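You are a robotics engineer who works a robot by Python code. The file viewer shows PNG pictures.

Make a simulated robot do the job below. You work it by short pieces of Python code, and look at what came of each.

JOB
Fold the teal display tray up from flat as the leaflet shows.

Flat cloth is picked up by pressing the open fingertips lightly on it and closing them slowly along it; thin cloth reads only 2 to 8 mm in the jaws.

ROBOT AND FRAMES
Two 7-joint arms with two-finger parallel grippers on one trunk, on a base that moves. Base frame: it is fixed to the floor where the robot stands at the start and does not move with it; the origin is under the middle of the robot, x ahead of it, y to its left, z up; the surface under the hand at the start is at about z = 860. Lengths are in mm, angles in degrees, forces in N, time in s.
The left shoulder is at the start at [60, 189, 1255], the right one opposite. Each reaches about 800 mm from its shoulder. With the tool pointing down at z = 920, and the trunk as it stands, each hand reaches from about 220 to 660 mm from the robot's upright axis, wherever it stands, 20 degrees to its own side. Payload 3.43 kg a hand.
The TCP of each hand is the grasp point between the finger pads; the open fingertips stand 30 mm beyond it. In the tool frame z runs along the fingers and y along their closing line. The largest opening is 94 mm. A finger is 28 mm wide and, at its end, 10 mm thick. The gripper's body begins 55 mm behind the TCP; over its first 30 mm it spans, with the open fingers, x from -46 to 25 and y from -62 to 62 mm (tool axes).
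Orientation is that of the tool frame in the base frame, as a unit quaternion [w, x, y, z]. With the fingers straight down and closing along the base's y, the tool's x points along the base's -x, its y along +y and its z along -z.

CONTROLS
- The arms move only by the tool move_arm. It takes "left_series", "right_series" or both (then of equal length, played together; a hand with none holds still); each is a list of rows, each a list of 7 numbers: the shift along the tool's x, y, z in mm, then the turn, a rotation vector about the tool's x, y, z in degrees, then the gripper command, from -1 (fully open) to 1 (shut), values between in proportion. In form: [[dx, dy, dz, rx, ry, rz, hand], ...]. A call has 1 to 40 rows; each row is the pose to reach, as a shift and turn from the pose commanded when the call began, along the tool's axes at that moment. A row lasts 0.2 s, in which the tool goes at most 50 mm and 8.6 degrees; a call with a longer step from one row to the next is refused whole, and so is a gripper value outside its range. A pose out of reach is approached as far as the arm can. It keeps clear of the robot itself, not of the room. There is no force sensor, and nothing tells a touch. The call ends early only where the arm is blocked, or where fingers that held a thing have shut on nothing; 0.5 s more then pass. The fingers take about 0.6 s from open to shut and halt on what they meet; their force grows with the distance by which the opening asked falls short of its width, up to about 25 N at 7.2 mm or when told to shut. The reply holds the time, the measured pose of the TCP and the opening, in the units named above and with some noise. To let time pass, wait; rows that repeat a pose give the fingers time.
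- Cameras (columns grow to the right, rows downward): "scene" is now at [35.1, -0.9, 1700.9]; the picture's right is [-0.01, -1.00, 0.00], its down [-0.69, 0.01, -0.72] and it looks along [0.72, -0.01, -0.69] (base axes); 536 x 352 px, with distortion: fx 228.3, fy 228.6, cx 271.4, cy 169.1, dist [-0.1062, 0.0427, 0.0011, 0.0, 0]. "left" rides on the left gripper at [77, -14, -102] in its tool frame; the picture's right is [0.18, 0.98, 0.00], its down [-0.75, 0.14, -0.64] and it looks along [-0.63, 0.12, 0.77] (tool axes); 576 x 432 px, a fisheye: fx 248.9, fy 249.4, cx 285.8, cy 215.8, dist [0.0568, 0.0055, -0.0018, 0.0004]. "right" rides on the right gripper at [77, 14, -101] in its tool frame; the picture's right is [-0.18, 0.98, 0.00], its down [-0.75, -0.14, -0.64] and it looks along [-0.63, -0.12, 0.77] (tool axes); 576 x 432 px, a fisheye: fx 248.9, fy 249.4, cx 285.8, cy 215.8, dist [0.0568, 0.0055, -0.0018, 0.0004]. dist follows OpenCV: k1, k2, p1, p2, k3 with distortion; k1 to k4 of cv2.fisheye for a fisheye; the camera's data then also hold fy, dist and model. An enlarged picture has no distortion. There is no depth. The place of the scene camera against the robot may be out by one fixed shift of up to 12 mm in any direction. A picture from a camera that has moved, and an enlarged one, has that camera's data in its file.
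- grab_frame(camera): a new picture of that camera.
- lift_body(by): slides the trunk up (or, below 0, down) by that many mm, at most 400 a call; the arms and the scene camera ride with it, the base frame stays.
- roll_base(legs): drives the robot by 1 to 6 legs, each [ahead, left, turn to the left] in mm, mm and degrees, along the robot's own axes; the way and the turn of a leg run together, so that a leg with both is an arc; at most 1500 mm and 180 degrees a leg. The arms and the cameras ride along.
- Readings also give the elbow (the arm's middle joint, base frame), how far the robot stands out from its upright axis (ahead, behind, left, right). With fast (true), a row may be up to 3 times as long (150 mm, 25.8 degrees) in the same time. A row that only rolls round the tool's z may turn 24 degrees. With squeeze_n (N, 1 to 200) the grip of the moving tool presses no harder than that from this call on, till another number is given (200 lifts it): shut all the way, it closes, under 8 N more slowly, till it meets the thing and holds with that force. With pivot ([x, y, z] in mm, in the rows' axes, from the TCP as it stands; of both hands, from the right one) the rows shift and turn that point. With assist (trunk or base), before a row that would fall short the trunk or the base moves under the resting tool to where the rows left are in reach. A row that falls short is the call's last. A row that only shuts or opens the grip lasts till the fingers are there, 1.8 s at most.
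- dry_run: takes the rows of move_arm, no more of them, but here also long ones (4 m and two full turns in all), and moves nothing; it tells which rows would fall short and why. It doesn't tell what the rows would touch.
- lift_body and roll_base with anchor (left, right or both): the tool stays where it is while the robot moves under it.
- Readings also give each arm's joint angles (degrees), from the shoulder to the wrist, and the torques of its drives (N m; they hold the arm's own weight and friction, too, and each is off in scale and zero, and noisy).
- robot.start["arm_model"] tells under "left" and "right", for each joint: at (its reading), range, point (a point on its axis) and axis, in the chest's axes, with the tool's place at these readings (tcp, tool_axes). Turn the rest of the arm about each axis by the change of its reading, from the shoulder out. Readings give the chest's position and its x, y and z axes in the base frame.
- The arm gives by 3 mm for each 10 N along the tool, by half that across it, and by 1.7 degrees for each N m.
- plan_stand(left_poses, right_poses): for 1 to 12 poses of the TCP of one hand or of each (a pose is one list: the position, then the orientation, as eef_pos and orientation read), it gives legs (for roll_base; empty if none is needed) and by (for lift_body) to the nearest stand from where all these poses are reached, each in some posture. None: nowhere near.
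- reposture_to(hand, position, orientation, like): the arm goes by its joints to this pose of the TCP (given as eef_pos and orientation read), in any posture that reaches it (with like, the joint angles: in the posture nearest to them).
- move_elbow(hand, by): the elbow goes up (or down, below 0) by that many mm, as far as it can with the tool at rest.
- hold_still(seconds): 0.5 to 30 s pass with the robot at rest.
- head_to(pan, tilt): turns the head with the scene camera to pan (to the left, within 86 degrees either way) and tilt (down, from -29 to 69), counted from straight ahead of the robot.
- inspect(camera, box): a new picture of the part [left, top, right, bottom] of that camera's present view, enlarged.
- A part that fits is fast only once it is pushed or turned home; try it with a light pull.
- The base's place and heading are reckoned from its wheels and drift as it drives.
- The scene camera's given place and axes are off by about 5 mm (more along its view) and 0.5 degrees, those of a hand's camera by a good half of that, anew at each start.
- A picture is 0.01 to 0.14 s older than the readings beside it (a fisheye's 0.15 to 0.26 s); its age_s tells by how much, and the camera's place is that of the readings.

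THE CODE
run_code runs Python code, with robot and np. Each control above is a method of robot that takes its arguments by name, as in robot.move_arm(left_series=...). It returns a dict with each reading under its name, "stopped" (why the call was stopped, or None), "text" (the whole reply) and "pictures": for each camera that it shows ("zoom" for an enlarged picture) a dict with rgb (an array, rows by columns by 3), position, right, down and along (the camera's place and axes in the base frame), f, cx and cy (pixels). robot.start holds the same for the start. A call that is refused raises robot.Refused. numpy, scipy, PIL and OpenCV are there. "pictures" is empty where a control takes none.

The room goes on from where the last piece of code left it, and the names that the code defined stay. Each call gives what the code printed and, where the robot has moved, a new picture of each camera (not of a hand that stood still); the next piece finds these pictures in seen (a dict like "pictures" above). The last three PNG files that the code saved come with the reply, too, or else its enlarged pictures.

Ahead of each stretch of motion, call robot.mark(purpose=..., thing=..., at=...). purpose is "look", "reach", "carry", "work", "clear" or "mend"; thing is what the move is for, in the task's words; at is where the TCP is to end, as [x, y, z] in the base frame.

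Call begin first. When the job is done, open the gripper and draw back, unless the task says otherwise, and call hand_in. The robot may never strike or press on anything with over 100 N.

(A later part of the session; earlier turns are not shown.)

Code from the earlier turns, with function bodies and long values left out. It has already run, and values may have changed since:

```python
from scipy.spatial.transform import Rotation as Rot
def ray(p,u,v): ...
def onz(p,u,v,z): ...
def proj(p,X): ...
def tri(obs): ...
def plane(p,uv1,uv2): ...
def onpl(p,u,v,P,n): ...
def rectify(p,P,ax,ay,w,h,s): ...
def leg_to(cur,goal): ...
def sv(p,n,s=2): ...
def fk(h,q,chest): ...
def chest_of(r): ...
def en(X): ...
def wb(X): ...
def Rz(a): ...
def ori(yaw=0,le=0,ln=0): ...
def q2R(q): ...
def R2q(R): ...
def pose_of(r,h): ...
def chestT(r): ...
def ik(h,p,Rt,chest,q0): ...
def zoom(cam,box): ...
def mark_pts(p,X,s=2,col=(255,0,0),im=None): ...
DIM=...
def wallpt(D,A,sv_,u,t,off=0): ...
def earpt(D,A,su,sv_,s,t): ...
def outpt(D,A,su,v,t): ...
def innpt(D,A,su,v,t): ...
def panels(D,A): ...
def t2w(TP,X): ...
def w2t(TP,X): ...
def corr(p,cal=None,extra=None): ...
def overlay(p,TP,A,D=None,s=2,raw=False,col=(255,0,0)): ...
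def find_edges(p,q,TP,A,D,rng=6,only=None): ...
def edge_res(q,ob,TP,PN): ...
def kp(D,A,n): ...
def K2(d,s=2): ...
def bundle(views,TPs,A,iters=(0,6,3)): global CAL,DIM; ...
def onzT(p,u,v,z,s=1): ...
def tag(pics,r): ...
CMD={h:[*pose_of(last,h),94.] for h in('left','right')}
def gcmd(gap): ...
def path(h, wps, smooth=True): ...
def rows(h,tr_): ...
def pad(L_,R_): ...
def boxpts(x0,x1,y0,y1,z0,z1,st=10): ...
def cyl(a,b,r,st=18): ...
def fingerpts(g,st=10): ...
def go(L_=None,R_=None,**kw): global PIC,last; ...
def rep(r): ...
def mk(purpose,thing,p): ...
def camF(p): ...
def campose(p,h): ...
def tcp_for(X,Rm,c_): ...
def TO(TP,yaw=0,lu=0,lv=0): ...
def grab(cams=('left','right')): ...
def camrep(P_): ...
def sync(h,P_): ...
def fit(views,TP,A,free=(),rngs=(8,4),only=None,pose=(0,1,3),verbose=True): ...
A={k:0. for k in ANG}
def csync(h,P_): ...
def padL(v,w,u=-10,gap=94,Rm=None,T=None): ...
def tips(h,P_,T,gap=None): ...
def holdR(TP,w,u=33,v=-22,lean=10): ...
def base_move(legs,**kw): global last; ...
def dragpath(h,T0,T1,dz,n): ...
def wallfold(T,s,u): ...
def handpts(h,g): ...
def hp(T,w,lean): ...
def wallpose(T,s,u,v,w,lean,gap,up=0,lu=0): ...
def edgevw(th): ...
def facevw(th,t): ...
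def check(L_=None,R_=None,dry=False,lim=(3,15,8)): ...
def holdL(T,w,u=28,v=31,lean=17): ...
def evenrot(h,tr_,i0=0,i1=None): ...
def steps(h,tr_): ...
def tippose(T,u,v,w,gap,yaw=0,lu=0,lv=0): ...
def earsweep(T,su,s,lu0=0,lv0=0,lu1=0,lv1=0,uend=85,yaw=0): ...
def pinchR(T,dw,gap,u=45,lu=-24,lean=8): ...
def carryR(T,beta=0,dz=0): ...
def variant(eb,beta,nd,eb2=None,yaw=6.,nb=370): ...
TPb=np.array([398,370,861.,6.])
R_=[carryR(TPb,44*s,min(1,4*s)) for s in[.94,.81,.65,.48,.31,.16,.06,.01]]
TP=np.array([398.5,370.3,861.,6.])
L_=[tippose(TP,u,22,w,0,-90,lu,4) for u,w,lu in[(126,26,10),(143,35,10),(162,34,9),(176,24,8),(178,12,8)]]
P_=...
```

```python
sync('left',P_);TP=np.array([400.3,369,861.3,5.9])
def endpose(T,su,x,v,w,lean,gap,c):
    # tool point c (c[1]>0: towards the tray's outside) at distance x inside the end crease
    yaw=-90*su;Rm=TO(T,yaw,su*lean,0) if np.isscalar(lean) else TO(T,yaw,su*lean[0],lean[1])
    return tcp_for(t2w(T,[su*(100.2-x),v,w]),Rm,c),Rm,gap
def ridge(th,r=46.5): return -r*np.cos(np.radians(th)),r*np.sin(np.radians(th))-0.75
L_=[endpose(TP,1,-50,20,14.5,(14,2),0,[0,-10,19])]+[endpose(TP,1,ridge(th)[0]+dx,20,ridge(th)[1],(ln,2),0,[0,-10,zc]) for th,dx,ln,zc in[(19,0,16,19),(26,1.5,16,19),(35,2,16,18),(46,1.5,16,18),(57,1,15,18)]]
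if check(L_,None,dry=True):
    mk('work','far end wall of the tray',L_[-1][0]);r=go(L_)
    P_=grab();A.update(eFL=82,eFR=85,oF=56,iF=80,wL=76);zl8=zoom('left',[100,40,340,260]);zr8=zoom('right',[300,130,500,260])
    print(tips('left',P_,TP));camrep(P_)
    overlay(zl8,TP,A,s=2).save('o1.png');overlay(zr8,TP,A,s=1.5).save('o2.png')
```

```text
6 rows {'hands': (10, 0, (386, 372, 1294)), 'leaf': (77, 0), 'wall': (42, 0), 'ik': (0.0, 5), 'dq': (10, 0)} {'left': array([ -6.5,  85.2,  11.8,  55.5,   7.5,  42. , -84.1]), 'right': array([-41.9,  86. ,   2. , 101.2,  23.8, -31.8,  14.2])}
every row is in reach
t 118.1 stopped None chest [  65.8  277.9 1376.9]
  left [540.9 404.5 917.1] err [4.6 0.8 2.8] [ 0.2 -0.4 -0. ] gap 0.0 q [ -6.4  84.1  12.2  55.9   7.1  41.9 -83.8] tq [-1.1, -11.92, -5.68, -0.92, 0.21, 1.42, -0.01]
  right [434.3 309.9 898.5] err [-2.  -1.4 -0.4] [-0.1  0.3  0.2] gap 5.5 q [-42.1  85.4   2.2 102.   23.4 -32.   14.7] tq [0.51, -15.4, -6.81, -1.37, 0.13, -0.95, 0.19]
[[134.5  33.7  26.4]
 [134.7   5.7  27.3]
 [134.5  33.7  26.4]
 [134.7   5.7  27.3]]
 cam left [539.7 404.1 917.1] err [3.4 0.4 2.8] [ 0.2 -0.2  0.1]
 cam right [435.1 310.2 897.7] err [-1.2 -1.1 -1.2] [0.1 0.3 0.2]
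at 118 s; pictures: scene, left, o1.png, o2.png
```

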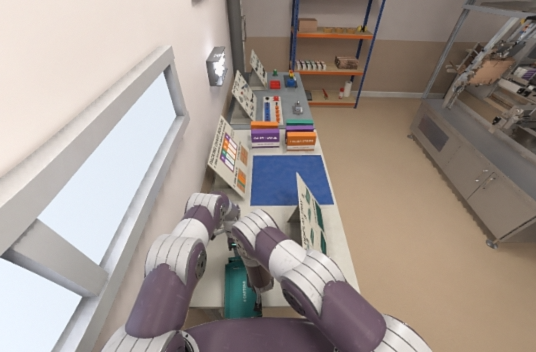

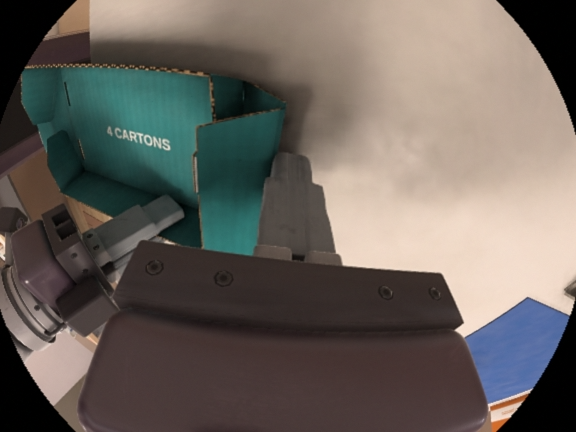

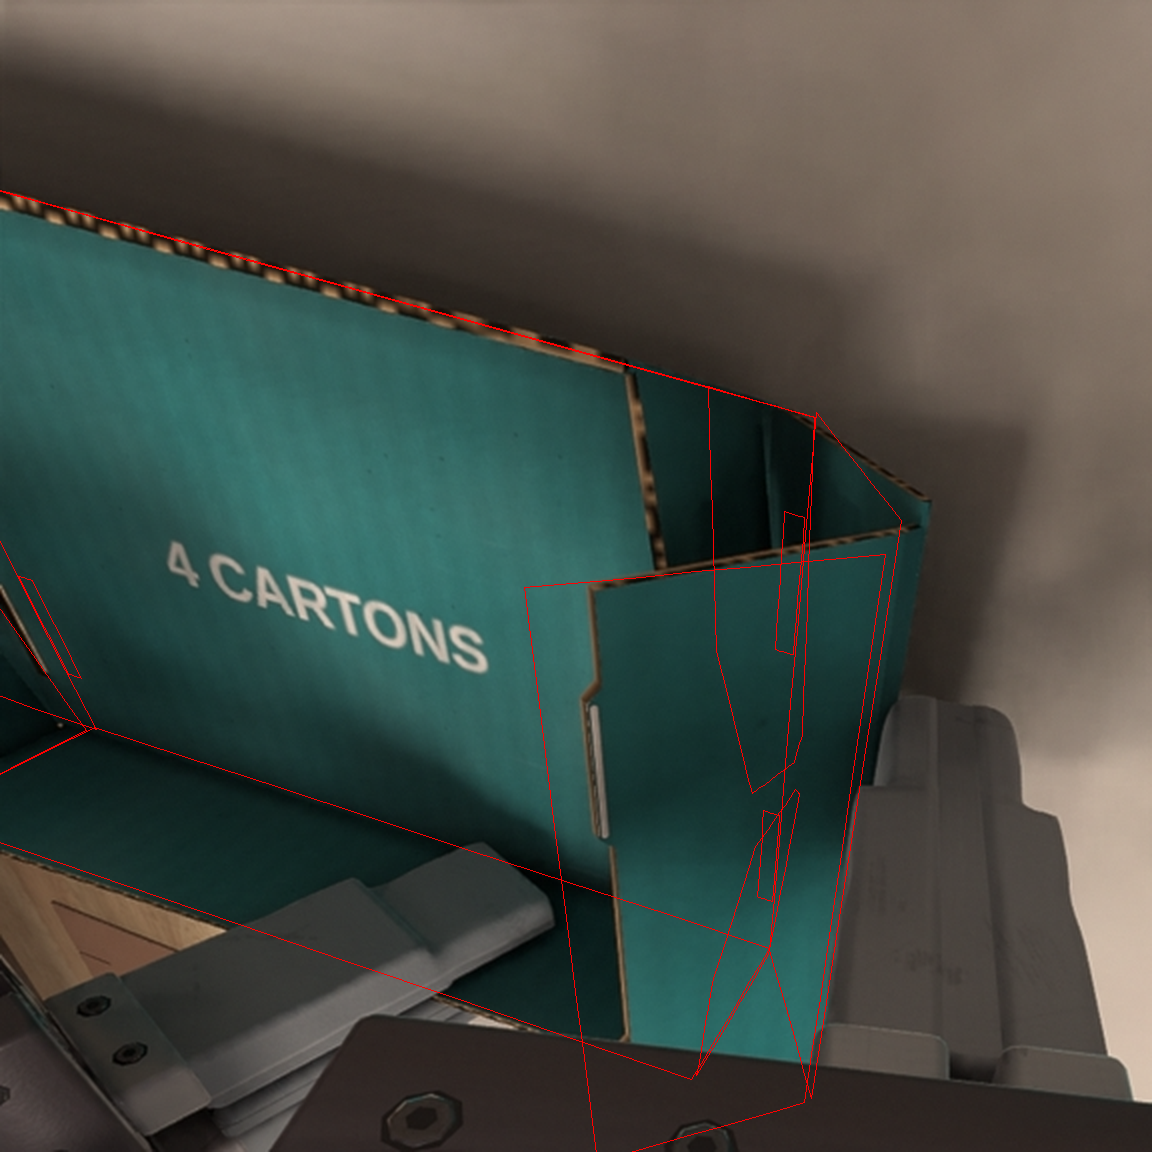

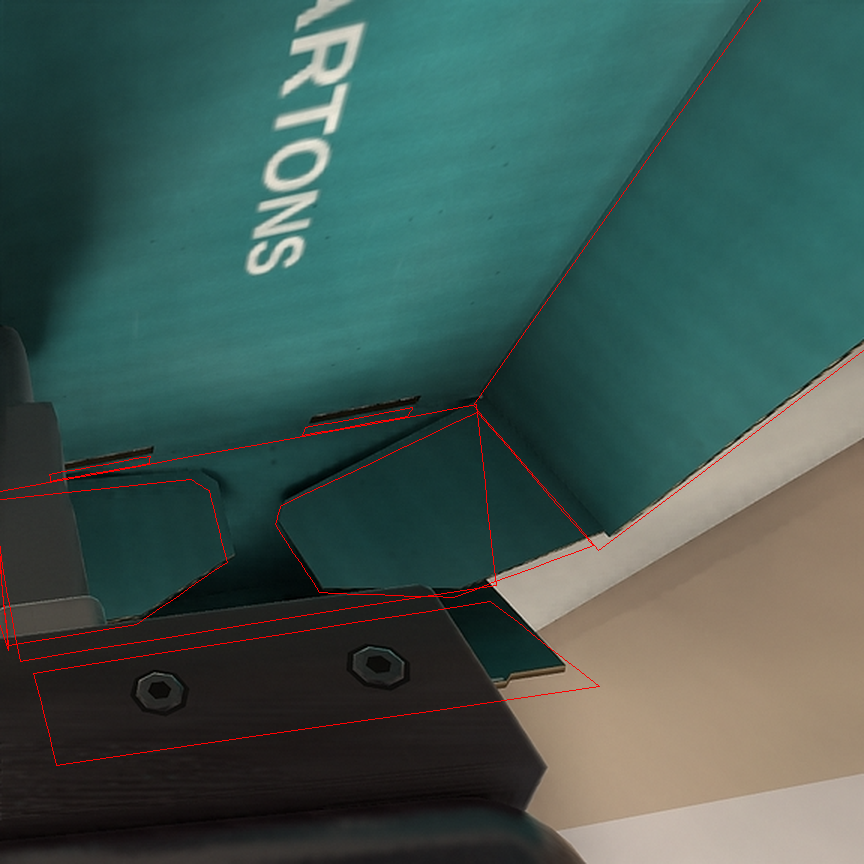

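```python
DIM['a']=100.2;DIM['Ho']=44.3
zl8['kp']=K2(dict(wallFL=(625,370),outFL=(930,500),flapFL=(591,588),cutNR=(88,730)),2)
zr8['kp']=K2(dict(wallFL=(607,534),flapFL=(564,668),slotFL=(365,409),cutFL=(478,398)),1.5)
A['oF']=44
T_,A_=fit([P_['left'],zl8,zr8],TP-[6,0,0,0],A,free=('wL','oF','iF'),rngs=(0,),pose=(0,1,3));print(tips('left',P_,T_))
overlay(zl8,T_,A_,s=1.6).save('o1.png');sv(zoom('left',[235,120,315,220]),'tip',1.5);sv(zoom('right',[315,175,405,240]),'zr',1.5)
```

```text
fit [394.4 366.  861.3   6.9] {'wL': 75.7, 'oF': 43.2, 'iF': 87.6} n 22 med 1.53
[[141.3  33.5  26.4]
 [140.9   5.5  27.3]
 [141.3  33.5  26.4]
 [140.9   5.5  27.3]]
at 118 s; pictures: o1.png, tip.png, zr.png
```

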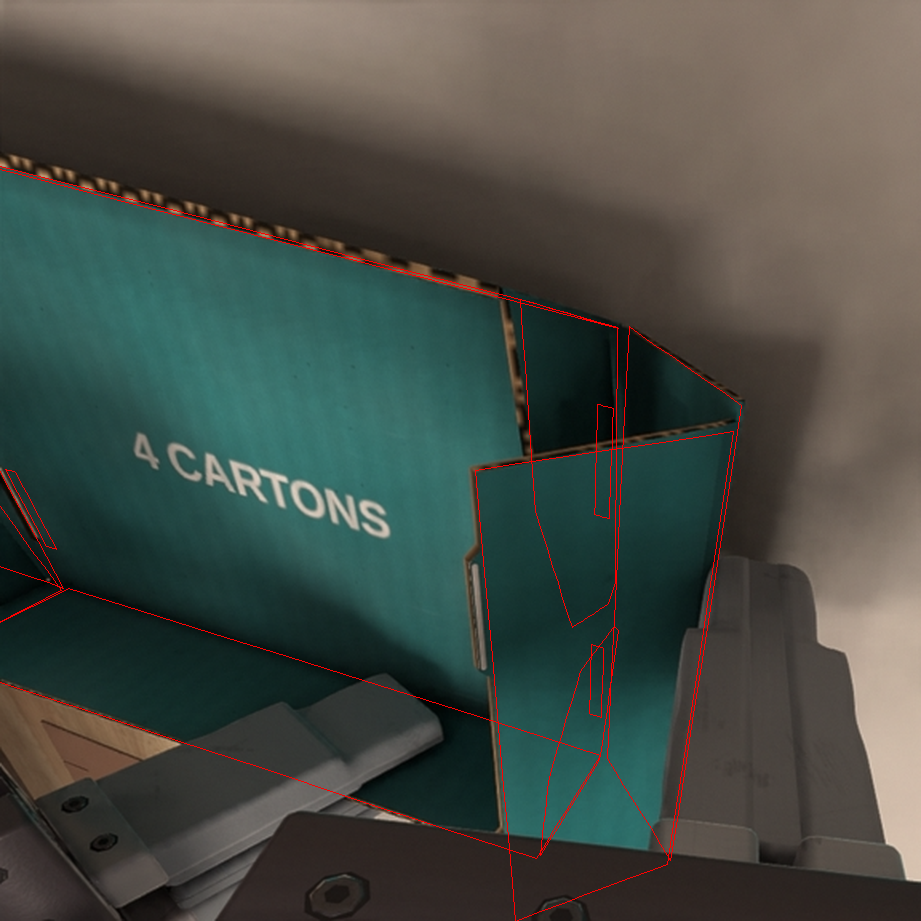

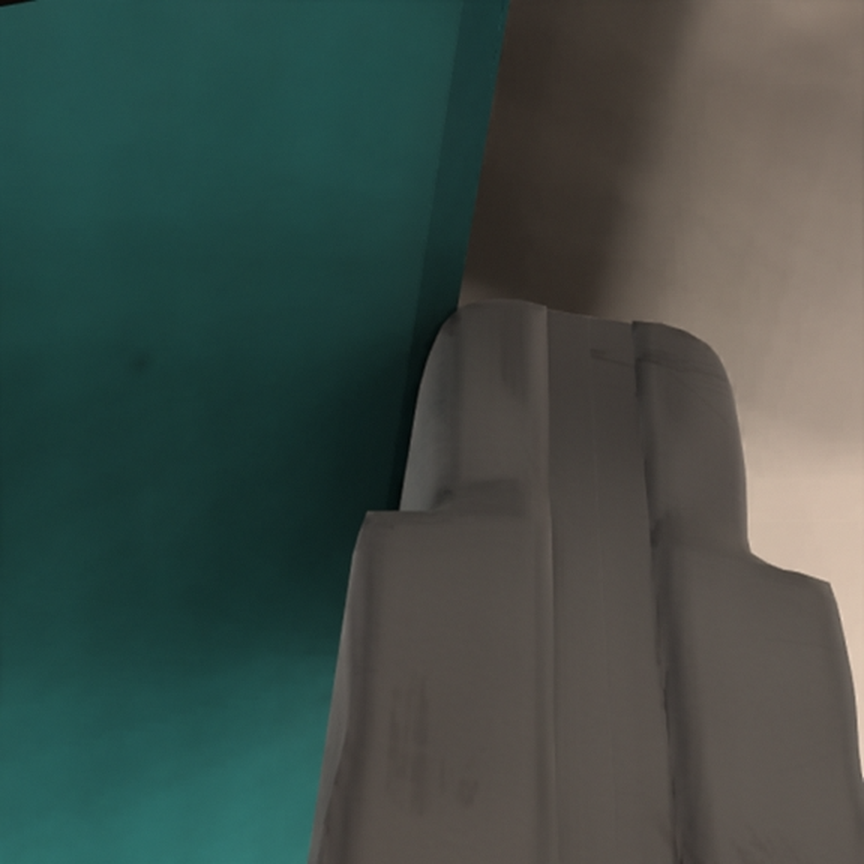

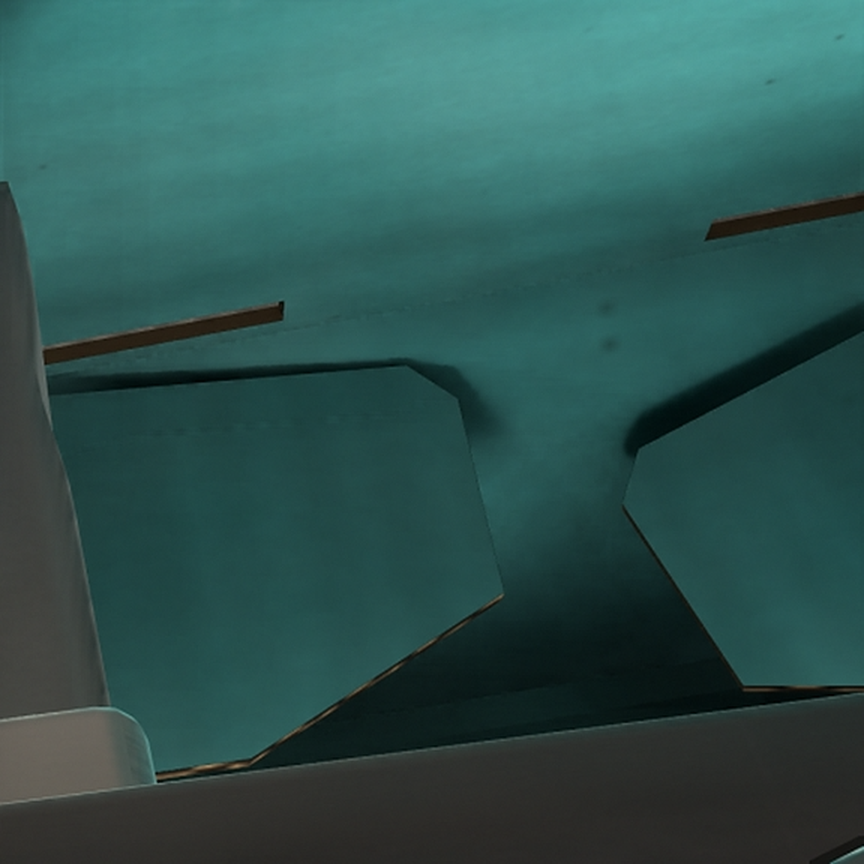

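```python
TPc=np.array([396.0-2.5,367.5-.5,861.3-2,6.2])
L_=[endpose(TP:=TPc,1,x,19,w,(ln,2),0,[0,-10,zc]) for x,w,ln,zc in[(-36,31,16,20),(-37,28,17,15)]]
L_+=[endpose(TPc,1,ridge(th)[0],19,ridge(th)[1],(ln,2),0,[0,-10,zc]) for th,ln,zc in[(46,17,15),(57,17,15),(68,16,15),(78,14,15)]]+[endpose(TPc,1,-3.5,19,33,(12,2),0,[0,-9.5,26])]
if check(L_,None,dry=True):
    mk('work','far end wall of the tray',L_[-1][0]);r=go(L_)
    P_=grab();A.update(eFL=88,eFR=88,oF=84,iF=82,wL=76);zl8=zoom('left',[100,40,340,260]);zr8=zoom('right',[300,130,500,260])
    TP=np.array([395,367,861.3,6.4]);print(tips('left',P_,TP));camrep(P_)
    overlay(zl8,TP,A,s=2).save('o1.png');overlay(zr8,TP,A,s=1.5).save('o2.png')
```

```text
7 rows {'hands': (12, 1, (383, 369, 1309)), 'leaf': (77, 0), 'wall': (42, 1), 'ik': (0.0, 6), 'dq': (5, 5)} {'left': array([ -7.7,  77.6,  18.2,  65. ,   9.2,  30.7, -84.8]), 'right': array([-41.8,  86. ,   1.9, 101.1,  23.8, -31.7,  14.1])}
every row is in reach
t 120.0 stopped None chest [  65.9  277.8 1376.9]
  left [510.4 399.7 917.6] err [1.3 0.1 1.9] [ 0.3 -0.2 -0.2] gap 0.0 q [ -7.8  76.4  18.8  65.8   8.6  30.2 -84.3] tq [-0.13, -13.74, -6.17, -1.07, 0.15, 0.83, -0.02]
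  right [434.9 310.  898.5] err [-1.4 -1.3 -0.4] [-0.1  0.3  0.3] gap 5.5 q [-42.1  85.4   2.1 101.9  23.4 -32.   14.6] tq [0.03, -14.93, -6.62, -1.54, 0.25, -0.78, 0.15]
[[112.   32.3  27.5]
 [111.9   4.3  28.3]
 [112.   32.3  27.5]
 [111.9   4.3  28.3]]
 cam left [510.2 399.2 918.6] err [ 1.1 -0.3  2.8] [ 0.4 -0.2 -0.3]
 cam right [435.6 310.3 897.7] err [-0.7 -1.  -1.2] [0.1 0.2 0.2]
at 120 s; pictures: scene, left, o1.png, o2.png
```

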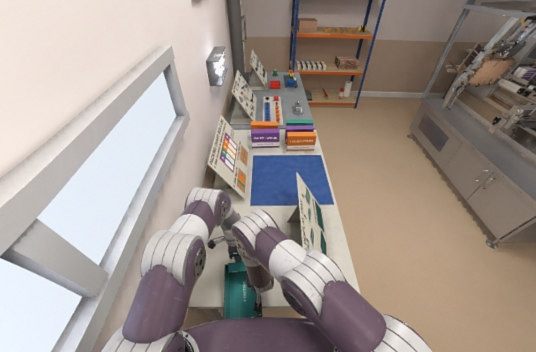

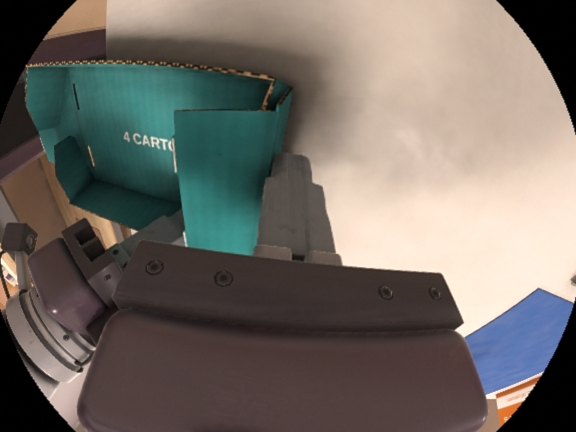

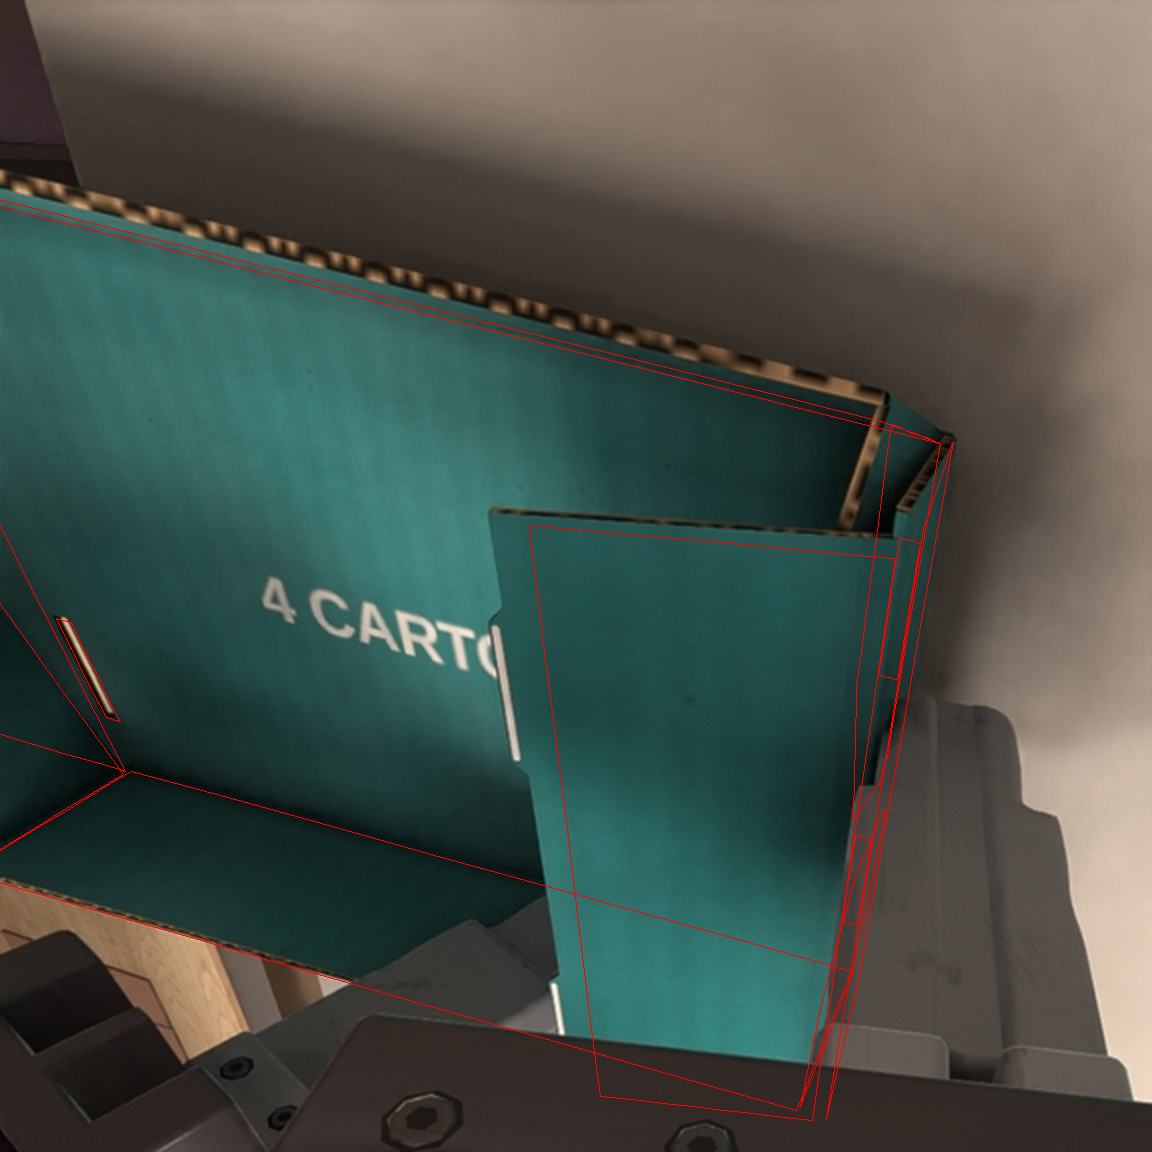

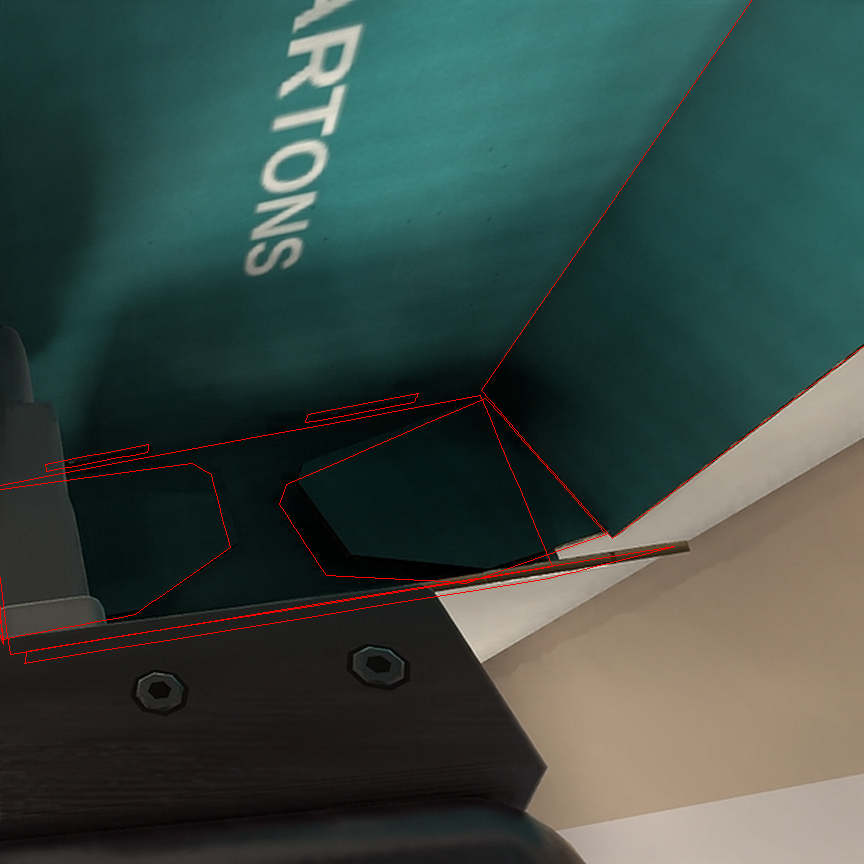

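```python
last=robot.hold_still(seconds=2)
TP=np.array([395,367.5,861.3,6.4]);TP1=np.array([445,373,861.3,6.4])
CMD['right'][0]=CMD['right'][0]+[-.5,-1,0]
Rc=dragpath('right',TP,TP1,0,5)[1:]
pe,Re,_=Rc[-1]
def sidepose(T,th,r=35,dv=0,up=26,lean=26,gap=94,lu=0):
    Rm=Rz(T[3])@Rot.from_euler('x',lean,degrees=True).as_matrix()@ori(0,lu,0);t=np.radians(th)
    X=[-100.2-r*np.cos(t)-.75*np.sin(t),-61.6+dv,-.75+r*np.sin(t)-.75*np.cos(t)]
    return tcp_for(t2w(T,X),Rm,[-14,-gap/2,30-up]),Rm,gap
ps,Rs,_=sidepose(TP1,0,dv=-20)
sv0=list(CMD['right']);CMD['right']=[pe,Re,0.]
Rr=path('right',[(2,pe,None,30),(3,pe+[-25,-8,52],None,40),(3,ps+[40,-6,82],None,80),(3,ps+[0,0,42],Rs,94)]);Rr=evenrot('right',Rr,4)
CMD['right']=sv0
R_=[tuple(CMD['right'])]*2+Rc+Rr
def holdL(T,w,u=40,v=31,lean=17):
    Rm=TO(T,-90,0,lean);return tcp_for(t2w(T,[u,v,w]),Rm,[14,0,30]),Rm
L_=path('left',[(2,*tippose(TP,148,22,30,0,-90,10,3)),(2,*tippose(TP,156,40,92,0,-90,6,6)),(5,*tippose(TP1,95,62,100,50,-90,0,12)),(4,*holdL(TP1,62,42,44),60),(3,*holdL(TP1,8),None),(2,*holdL(TP1,-5.5),None)])
print(steps('left',L_),steps('right',R_))
R2=path('right',[(1,*R_[-1]),(3,*sidepose(TP1,0,dv=-4))])[1:]+[sidepose(TP1,th) for th in(4,12,22,34,47,60,73,85)]
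ok=check(L_,R_+R2,dry=True)
```

```text
(np.float64(33.035679356986456), np.float64(2.497761549006653)) (np.float64(50.32915806492284), np.float64(4.808696102573386))
29 rows {'hands': (17, 0, (376, 362, 1354)), 'leaf': (30, 17), 'wall': (23, 9), 'ik': (0.0, 28), 'dq': (12, 11)} {'left': array([  -0.8,   64.2,   52. ,   53.7,   65.4,   18.6, -147. ]), 'right': array([-36.5,  82.7,   3.9, 111.2, -37.8, -38.1,  64.6])}
every row is in reach
at 122 s; pictures: scene
```

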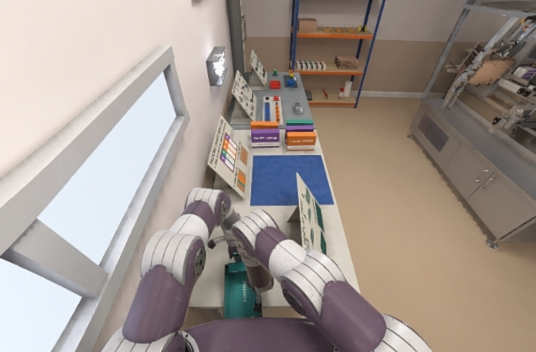

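```python
def sidepose(T,th,r=38,dv=0,up=19,lean=28):
    Rm=TO(T,90,0,-lean);t=np.radians(th)
    X=[-100.2-r*np.cos(t)-.75*np.sin(t),-61.6+dv,-.75+r*np.sin(t)-.75*np.cos(t)]
    return tcp_for(t2w(T,X),Rm,[-14,-10,30-up]),Rm,0.
ps,Rs,_=sidepose(TP1,0,dv=-22)
sv0=list(CMD['right']);CMD['right']=[pe,Re,0.]
Rr=path('right',[(2,pe,None,30),(2,pe+[-22,-6,48],None,30),(5,ps+[75,4,92],None,10),(8,ps+[0,0,22],Rs,0)]);Rr=evenrot('right',Rr,4)
CMD['right']=sv0
R_=[tuple(CMD['right'])]*2+Rc+Rr
L_=path('left',[(2,*tippose(TP,148,22,30,0,-90,10,3)),(2,*tippose(TP,156,40,92,0,-90,6,6)),(6,*tippose(TP1,95,62,100,50,-90,0,12)),(6,*holdL(TP1,62,42,44),60),(4,*holdL(TP1,8),None),(2,*holdL(TP1,-5.5),None)])
print(steps('left',L_),steps('right',R_))
R2=path('right',[(1,*R_[-1]),(2,*sidepose(TP1,0,dv=-4))])[1:]+[sidepose(TP1,th) for th in(4,12,22,34,47,60,73,85)]
if check(L_,R_+R2,dry=True):
    mk('reach','near end wall of the tray',R_[-1][0]);r=go(L_,R_)
    P_=grab();A.update(eFL=84,eFR=84,oF=50,iF=80,wL=76,wR=77,oN=0);zr8=zoom('right',[130,60,470,260]);zs7=zoom('scene',[195,228,290,323])
    T_,A_=fit([P_['right'],zr8],TP1,A,free=('wR','oN'),rngs=(10,6,3),pose=(0,1,2,3));print(tips('right',P_,T_));camrep(P_)
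    Tl,Al=fit([P_['left']],TP1,A,free=('wL','oF','iF'),rngs=(10,6,3),pose=(0,1,2,3))
    overlay(zr8,T_,A_,s=1.6).save('o1.png');overlay(P_['left'],Tl,Al).save('o2.png')
```

```text
(np.float64(33.19477882664408), np.float64(2.497761549006653)) (np.float64(28.90233888437168), np.float64(6.987687520929955))
34 rows {'hands': (17, 0, (376, 362, 1354)), 'leaf': (2, 32), 'wall': (23, 10), 'ik': (0.0, 33), 'dq': (9, 11)} {'left': array([  -0.8,   64.3,   51.7,   54. ,   65.8,   18.5, -147.3]), 'right': array([-23. ,  85.6,   7.4, 109. , -44.4, -39.9, -34.1])}
every row is in reach
at 122 s; pictures: scene
```

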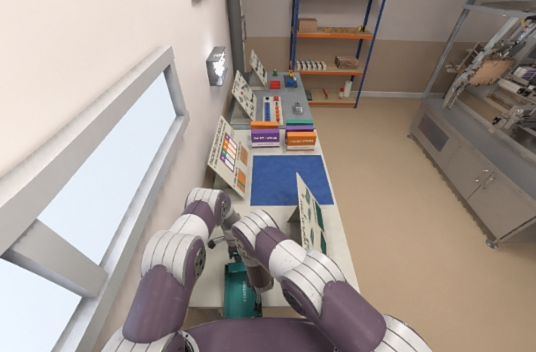

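```python
TP1=np.array([428,390,861.3,6.])
def sidepose(T,th,r=38,dv=0,up=19,lean=25,lu=0):
    Rm=Rz(T[3])@Rot.from_euler('y',lu,degrees=True).as_matrix()@ori(90,0,-lean);t=np.radians(th)
    X=[-100.2-r*np.cos(t)-.75*np.sin(t),-61.6+dv,-.75+r*np.sin(t)-.75*np.cos(t)]
    return tcp_for(t2w(T,X),Rm,[-14,-10,30-up]),Rm,0.
def holdL(T,w,u=40,v=28,lean=15):
    Rm=TO(T,-90,0,lean);return tcp_for(t2w(T,[u,v,w]),Rm,[14,0,30]),Rm
Rc=dragpath('right',TP,TP1,0,4)[1:];pe,Re,_=Rc[-1]
ps,Rs,_=sidepose(TP1,0,dv=-20)
sv0=list(CMD['right']);CMD['right']=[pe,Re,0.]
Rr=path('right',[(2,pe,None,30),(2,pe+[-22,-6,48],None,30),(5,ps+[70,4,94],None,10),(7,ps+[0,0,22],Rs,0)]);Rr=evenrot('right',Rr,4)
CMD['right']=sv0
R_=[tuple(CMD['right'])]*2+Rc+Rr
L_=path('left',[(2,*tippose(TP,148,22,30,0,-90,10,3)),(2,*tippose(TP,156,40,92,0,-90,6,5)),(5,*tippose(TP1,95,48,100,50,-90,0,9)),(6,*holdL(TP1,62,42,36,14),60),(3,*holdL(TP1,8),None),(2,*holdL(TP1,-5.5),None)])
print(steps('left',L_),steps('right',R_))
R2=path('right',[(1,*R_[-1]),(2,*sidepose(TP1,0,dv=-4))])[1:]+[sidepose(TP1,th) for th in(4,12,22,34,47,60,73,85)]
if check(L_,R_+R2,dry=True):
    mk('reach','near end wall of the tray',R_[-1][0]);r=go(L_,R_)
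    P_=grab();A.update(eFL=84,eFR=84,oF=50,iF=80,wL=76,wR=77,oN=0);zr8=zoom('right',[130,60,470,260]);zs7=zoom('scene',[195,228,290,323])
    T_,A_=fit([P_['right'],zr8],TP1,A,free=('wR','oN'),rngs=(10,6,3),pose=(0,1,2,3));print(tips('right',P_,T_));camrep(P_)
    Tl,Al=fit([P_['left']],TP1,A,free=('wL','oF','iF'),rngs=(10,6,3),pose=(0,1,2,3))
    overlay(zr8,T_,A_,s=1.6).save('o1.png');overlay(P_['left'],Tl,Al).save('o2.png')
```

```text
(np.float64(32.947319583034904), np.float64(2.234615354746482)) (np.float64(29.17564431930303), np.float64(7.568027575227447))
32 rows {'hands': (17, 0, (376, 362, 1354)), 'leaf': (6, 21), 'wall': (29, 8), 'ik': (0.0, 31), 'dq': (9, 10)} {'left': array([   0.1,   60.1,   59.2,   51.5,   63.5,   16.7, -146.7]), 'right': array([-30.8,  84.5,   8. , 110.5, -36.3, -40.3, -33.4])}
every row is in reach
at 122 s; pictures: scene
```

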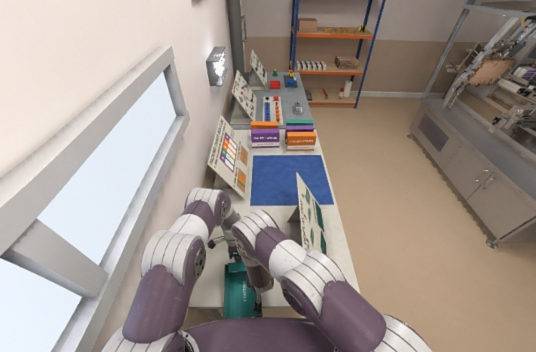

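```python
TP1=np.array([408,398,861.3,4.])
Rc=dragpath('right',TP,TP1,0,4)[1:];pe,Re,_=Rc[-1]
ps,Rs,_=sidepose(TP1,0,dv=-17)
sv0=list(CMD['right']);CMD['right']=[pe,Re,0.]
Rr=path('right',[(2,pe,None,30),(2,pe+[-22,-6,48],None,30),(5,ps+[70,4,94],None,10),(7,ps+[0,0,16],Rs,0)]);Rr=evenrot('right',Rr,4)
CMD['right']=sv0
R_=[tuple(CMD['right'])]*2+Rc+Rr
def holdL(T,w,u=40,v=28,lean=14):
    Rm=TO(T,-90,0,lean);return tcp_for(t2w(T,[u,v,w]),Rm,[14,0,30]),Rm
L_=path('left',[(2,*tippose(TP,148,22,30,0,-90,10,3)),(2,*tippose(TP,156,44,92,0,-90,6,6)),(5,*tippose(TP1,95,48,100,50,-90,0,9)),(6,*holdL(TP1,62,42,36,13),60),(3,*holdL(TP1,8),None),(2,*holdL(TP1,-5.5),None)])
print(steps('left',L_),steps('right',R_))
R2=path('right',[(1,*R_[-1]),(2,*sidepose(TP1,0,dv=-4))])[1:]+[sidepose(TP1,th) for th in(4,12,22,34,47,60,73,85)]
if check(L_,R_+R2,dry=True):
    mk('reach','near end wall of the tray',R_[-1][0]);r=go(L_,R_)
    P_=grab();A.update(eFL=84,eFR=84,oF=50,iF=80,wL=76,wR=77,oN=0);zr8=zoom('right',[130,60,470,260]);zs7=zoom('scene',[195,228,290,323])
    T_,A_=fit([P_['right'],zr8],TP1,A,free=('wR','oN'),rngs=(10,6,3),pose=(0,1,2,3));print(tips('right',P_,T_));camrep(P_)
    Tl,Al=fit([P_['left']],TP1,A,free=('wL','oF','iF'),rngs=(10,6,3),pose=(0,1,2,3))
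    overlay(zr8,T_,A_,s=1.6).save('o1.png');overlay(P_['left'],Tl,Al).save('o2.png')
```

```text
(np.float64(33.58701212050302), np.float64(2.497761549006653)) (np.float64(29.18122315048745), np.float64(7.568027575227446))
32 rows {'hands': (17, 0, (376, 362, 1354)), 'leaf': (34, 31), 'wall': (24, 8), 'ik': (0.0, 31), 'dq': (9, 10)} {'left': array([   0.6,   56.6,   65.4,   50.3,   64.2,   15.5, -150.2]), 'right': array([-36.8,  84.5,   9.7, 112. , -30.3, -44.7, -31.8])}
every row is in reach
t 126.9 stopped None chest [  65.1  277.4 1374.4]
  left [450.1 423.9 894.7] err [3.7 1.5 6.4] [ 0.5  0.1 -0.1] gap 59.4 q [   0.7   55.9   62.4   54.8   65.8   14.8 -152.1] tq [-0.13, -7.85, -4.19, -0.93, 0.04, -0.46, 0.04]
  right [266.5 290.  880.2] err [-0.4 -2.   0.3] [-0.2  0.1  0.1] gap 0.0 q [-38.2  92.    7.  114.7 -26.4 -51.5 -35.7] tq [-0.24, -12.72, -3.44, 1.97, -0.14, -0.4, 0.1]
fit [404.4 403.3 860.3   3.7] {'wR': 62.7, 'oN': -2.5} n 65 med 0.7
[[-143.2 -103.6  -14. ]
 [-143.3  -78.2   -2.3]
 [-143.2 -103.6  -14. ]
 [-143.3  -78.2   -2.3]]
 cam left [449.2 424.1 894.2] err [2.8 1.7 5.9] [ 0.5  0.  -0.1]
 cam right [268.3 290.7 879.4] err [ 1.5 -1.2 -0.5] [-0.3  0.1  0.1]
fit [407.1 400.1 859.1   3.9] {'wL': 72.6, 'oF': 50.0, 'iF': 80.0} n 46 med 0.54
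at 127 s; pictures: scene, right, left, o1.png, o2.png
```

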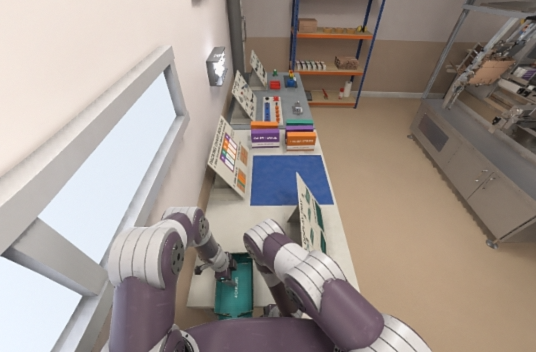

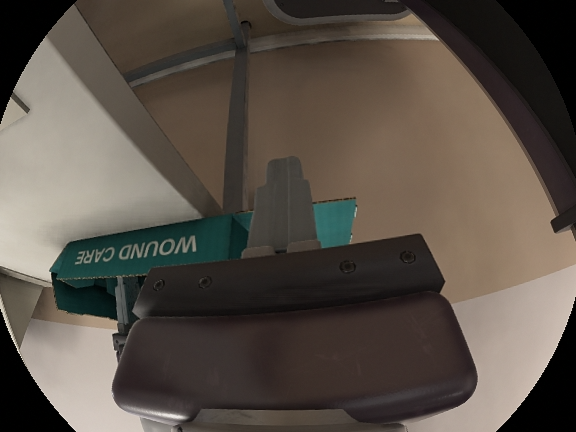

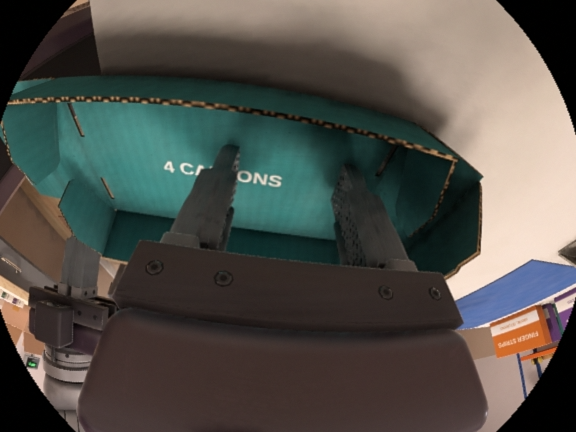

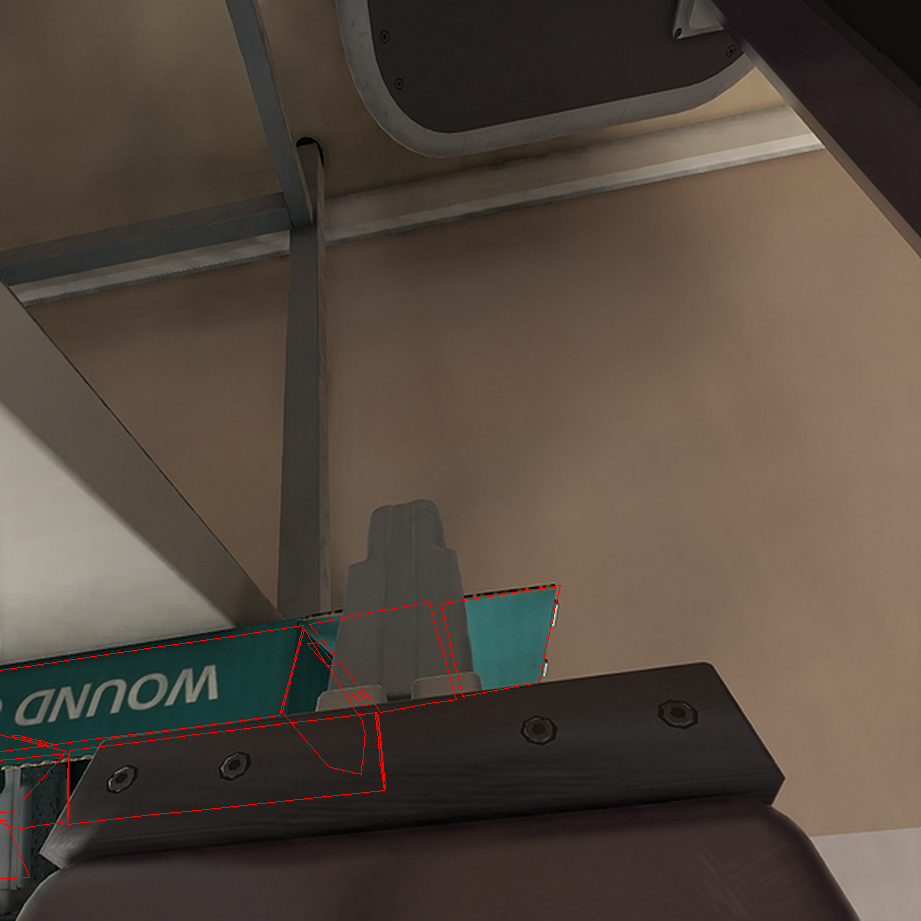

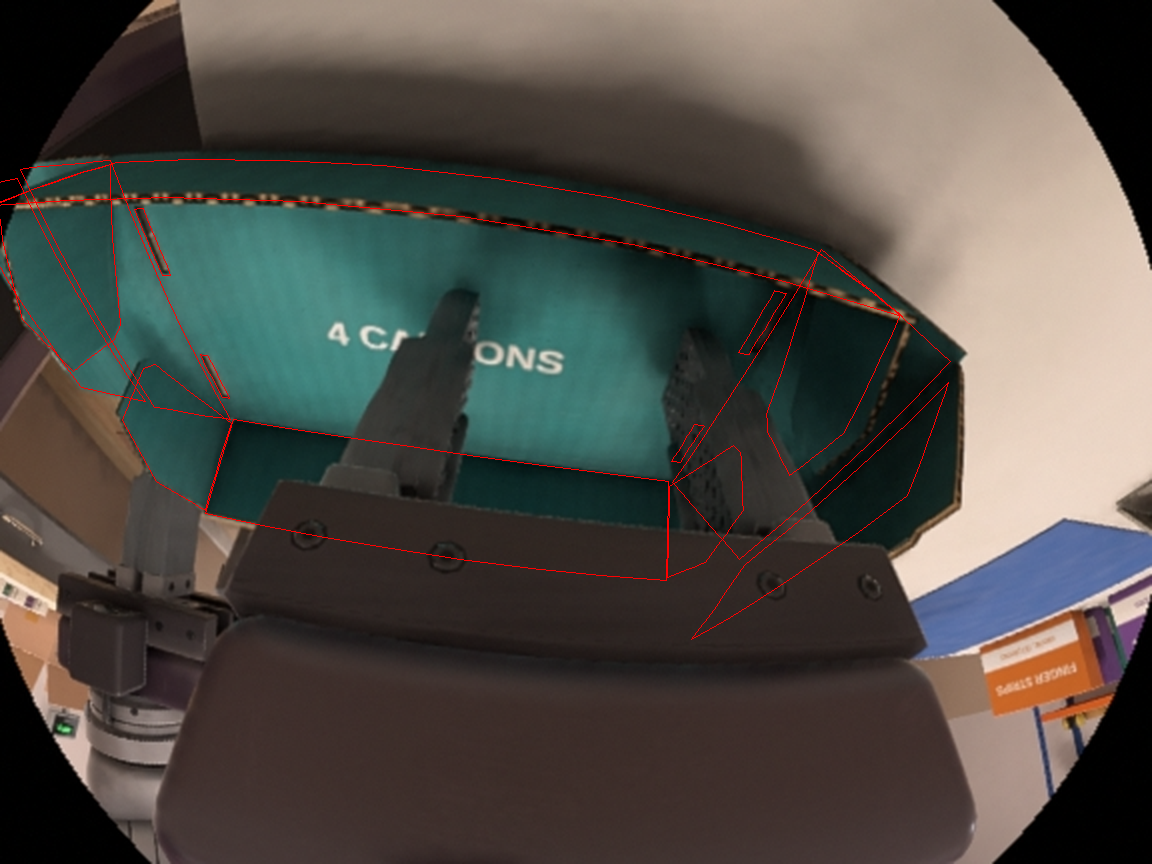

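```python
TP=np.array([406.5,400.8,860.8,3.9]);TPc=TP+[-.5,1.5,0,0]
R_=path('right',[(2,*sidepose(TPc,0,dv=-4))])+[sidepose(TPc,th,dv=dv) for th,dv in((4,0),(12,1),(22,1.5),(34,1.5),(47,2))]
if check(None,R_,dry=True):
    mk('work','near end wall of the tray',R_[-1][0]);r=go(None,R_)
    P_=grab();A.update(oF=45,iF=70,wL=74,wR=72,oN=45);zr8=zoom('right',[180,90,420,270]);zl8=zoom('left',[0,70,200,290])
    print(tips('right',P_,TP));camrep(P_)
    overlay(zr8,TP,A,s=1.6).save('o1.png');overlay(zl8,TP,A,s=1.6).save('o2.png')
```

```text
7 rows {'hands': (53, 5, (364, 359, 1331)), 'leaf': (49, 0), 'wall': (39, 0), 'ik': (0.0, 6), 'dq': (2, 1)} {'left': array([   0.7,   57.1,   63. ,   53. ,   66.7,   15.2, -152.8]), 'right': array([-41.9,  89.4,   5.3, 115. , -26.2, -48.9, -31. ])}
every row is in reach
t 128.7 stopped None chest [  65.   277.2 1374.3]
  left [449.6 423.7 894.7] err [3.2 1.2 6.4] [ 0.6 -0.1 -0.2] gap 59.5 q [   0.7   56.    62.2   54.9   65.5   14.8 -152. ] tq [-0.52, -7.57, -3.96, -0.54, 0.11, 0.18, 0.09]
  right [274.  315.1 889.2] err [-0.8 -1.1 -2.2] [-0.3  0.3  0.1] gap 0.0 q [-42.1  89.1   6.  114.5 -26.2 -48.5 -30.8] tq [0.8, -15.44, -6.24, -0.41, 0.03, -1.26, 0.02]
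[[-137.2  -78.2   -4.5]
 [-137.2  -52.7    7.2]
 [-137.2  -78.2   -4.5]
 [-137.2  -52.7    7.2]]
 cam left [448.8 423.4 896.4] err [2.4 1.  8.1] [ 0.7 -0.1 -0.3]
 cam right [275.1 313.7 889.4] err [ 0.2 -2.5 -2. ] [-0.4  0.3  0.1]
at 129 s; pictures: scene, right, o1.png, o2.png
```

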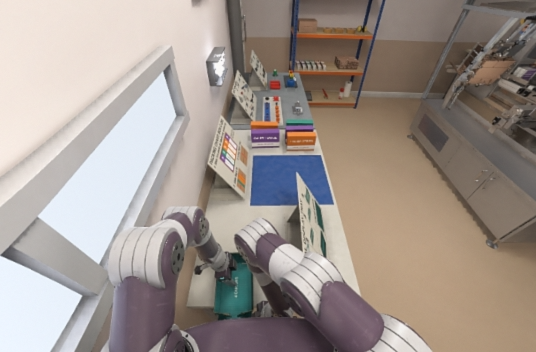

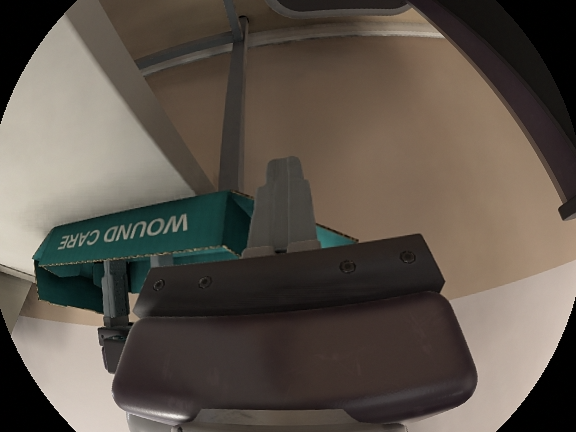

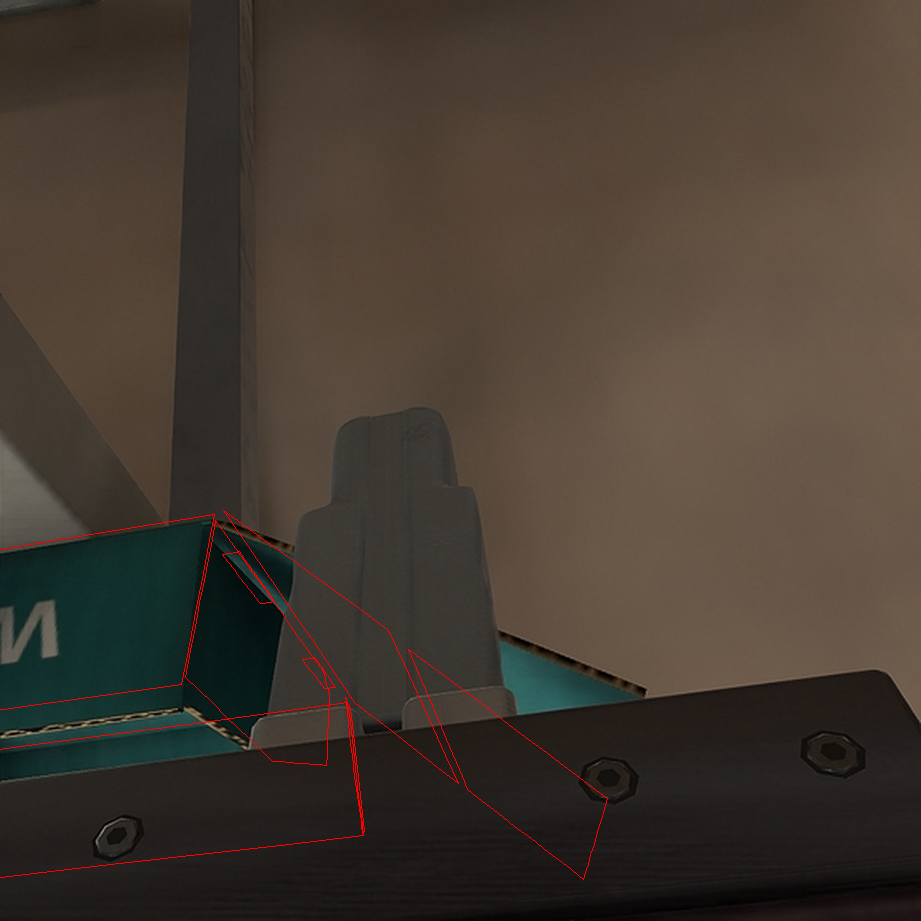

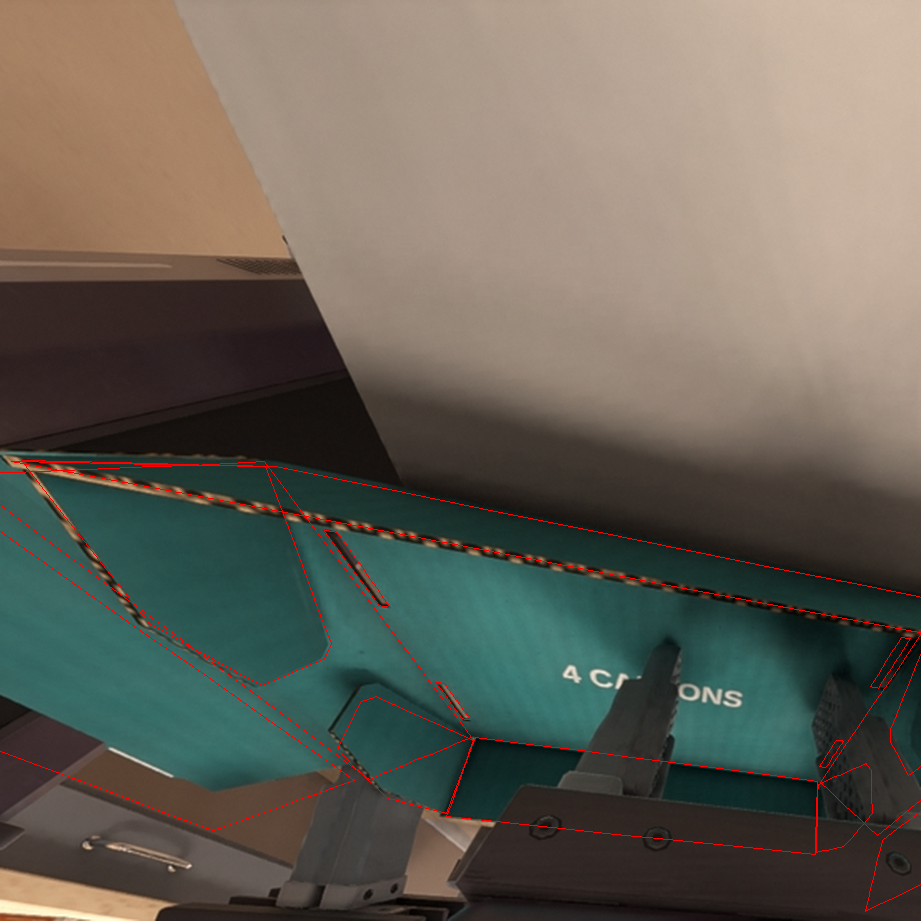

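```python
R_=[sidepose(TPc,th,r=r_,dv=dv) for th,r_,dv in((53,37,5),(61,36,7.5),(69,35,9),(76,35,10))]
if check(None,R_,dry=True):
    r=go(None,R_)
    P_=grab();A.update(wR=79,oN=85,eNL=88,eNR=88);zr8=zoom('right',[180,90,420,270]);zl8=zoom('left',[0,70,200,290])
    print(tips('right',P_,TP));camrep(P_)
    overlay(zr8,TP,A,s=1.6).save('o1.png');overlay(zl8,TP,A,s=1.6).save('o2.png')
```

```text
4 rows {'hands': (54, 0, (362, 359, 1327)), 'leaf': (50, 3), 'wall': (39, 0), 'ik': (0.0, 3), 'dq': (2, 0)} {'left': array([   0.7,   57.1,   63. ,   53. ,   66.6,   15.3, -152.8]), 'right': array([-40.8,  87.5,   4.4, 114. , -28.3, -45.3, -29.3])}
every row is in reach
t 129.9 stopped None chest [  65.3  277.1 1374.4]
  left [452.2 425.2 893.7] err [5.8 2.8 5.4] [ 0.9 -0.1 -0.6] gap 59.6 q [   0.7   56.2   61.7   55.1   65.1   14.5 -151.8] tq [-1.9, -7.28, -2.01, 0.25, 0.29, 1.4, 0.11]
  right [289.9 323.6 898. ] err [-1.7 -1.8  0.1] [-0.3  0.4  0. ] gap 0.0 q [-40.9  87.3   4.8 114.1 -28.4 -45.1 -29.2] tq [-0.72, -15.37, -7.7, -2.43, 0.18, -1.56, 0.07]
[[-121.4  -70.7    3. ]
 [-121.3  -45.3   14.7]
 [-121.4  -70.7    3. ]
 [-121.3  -45.3   14.7]]
 cam left [450.9 424.9 895.3] err [4.5 2.5 7. ] [ 0.9 -0.2 -0.6]
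 cam right [290.4 322.2 896.9] err [-1.2 -3.2 -1. ] [-0.3  0.3 -0.1]
at 130 s; pictures: scene, right, o1.png, o2.png
```

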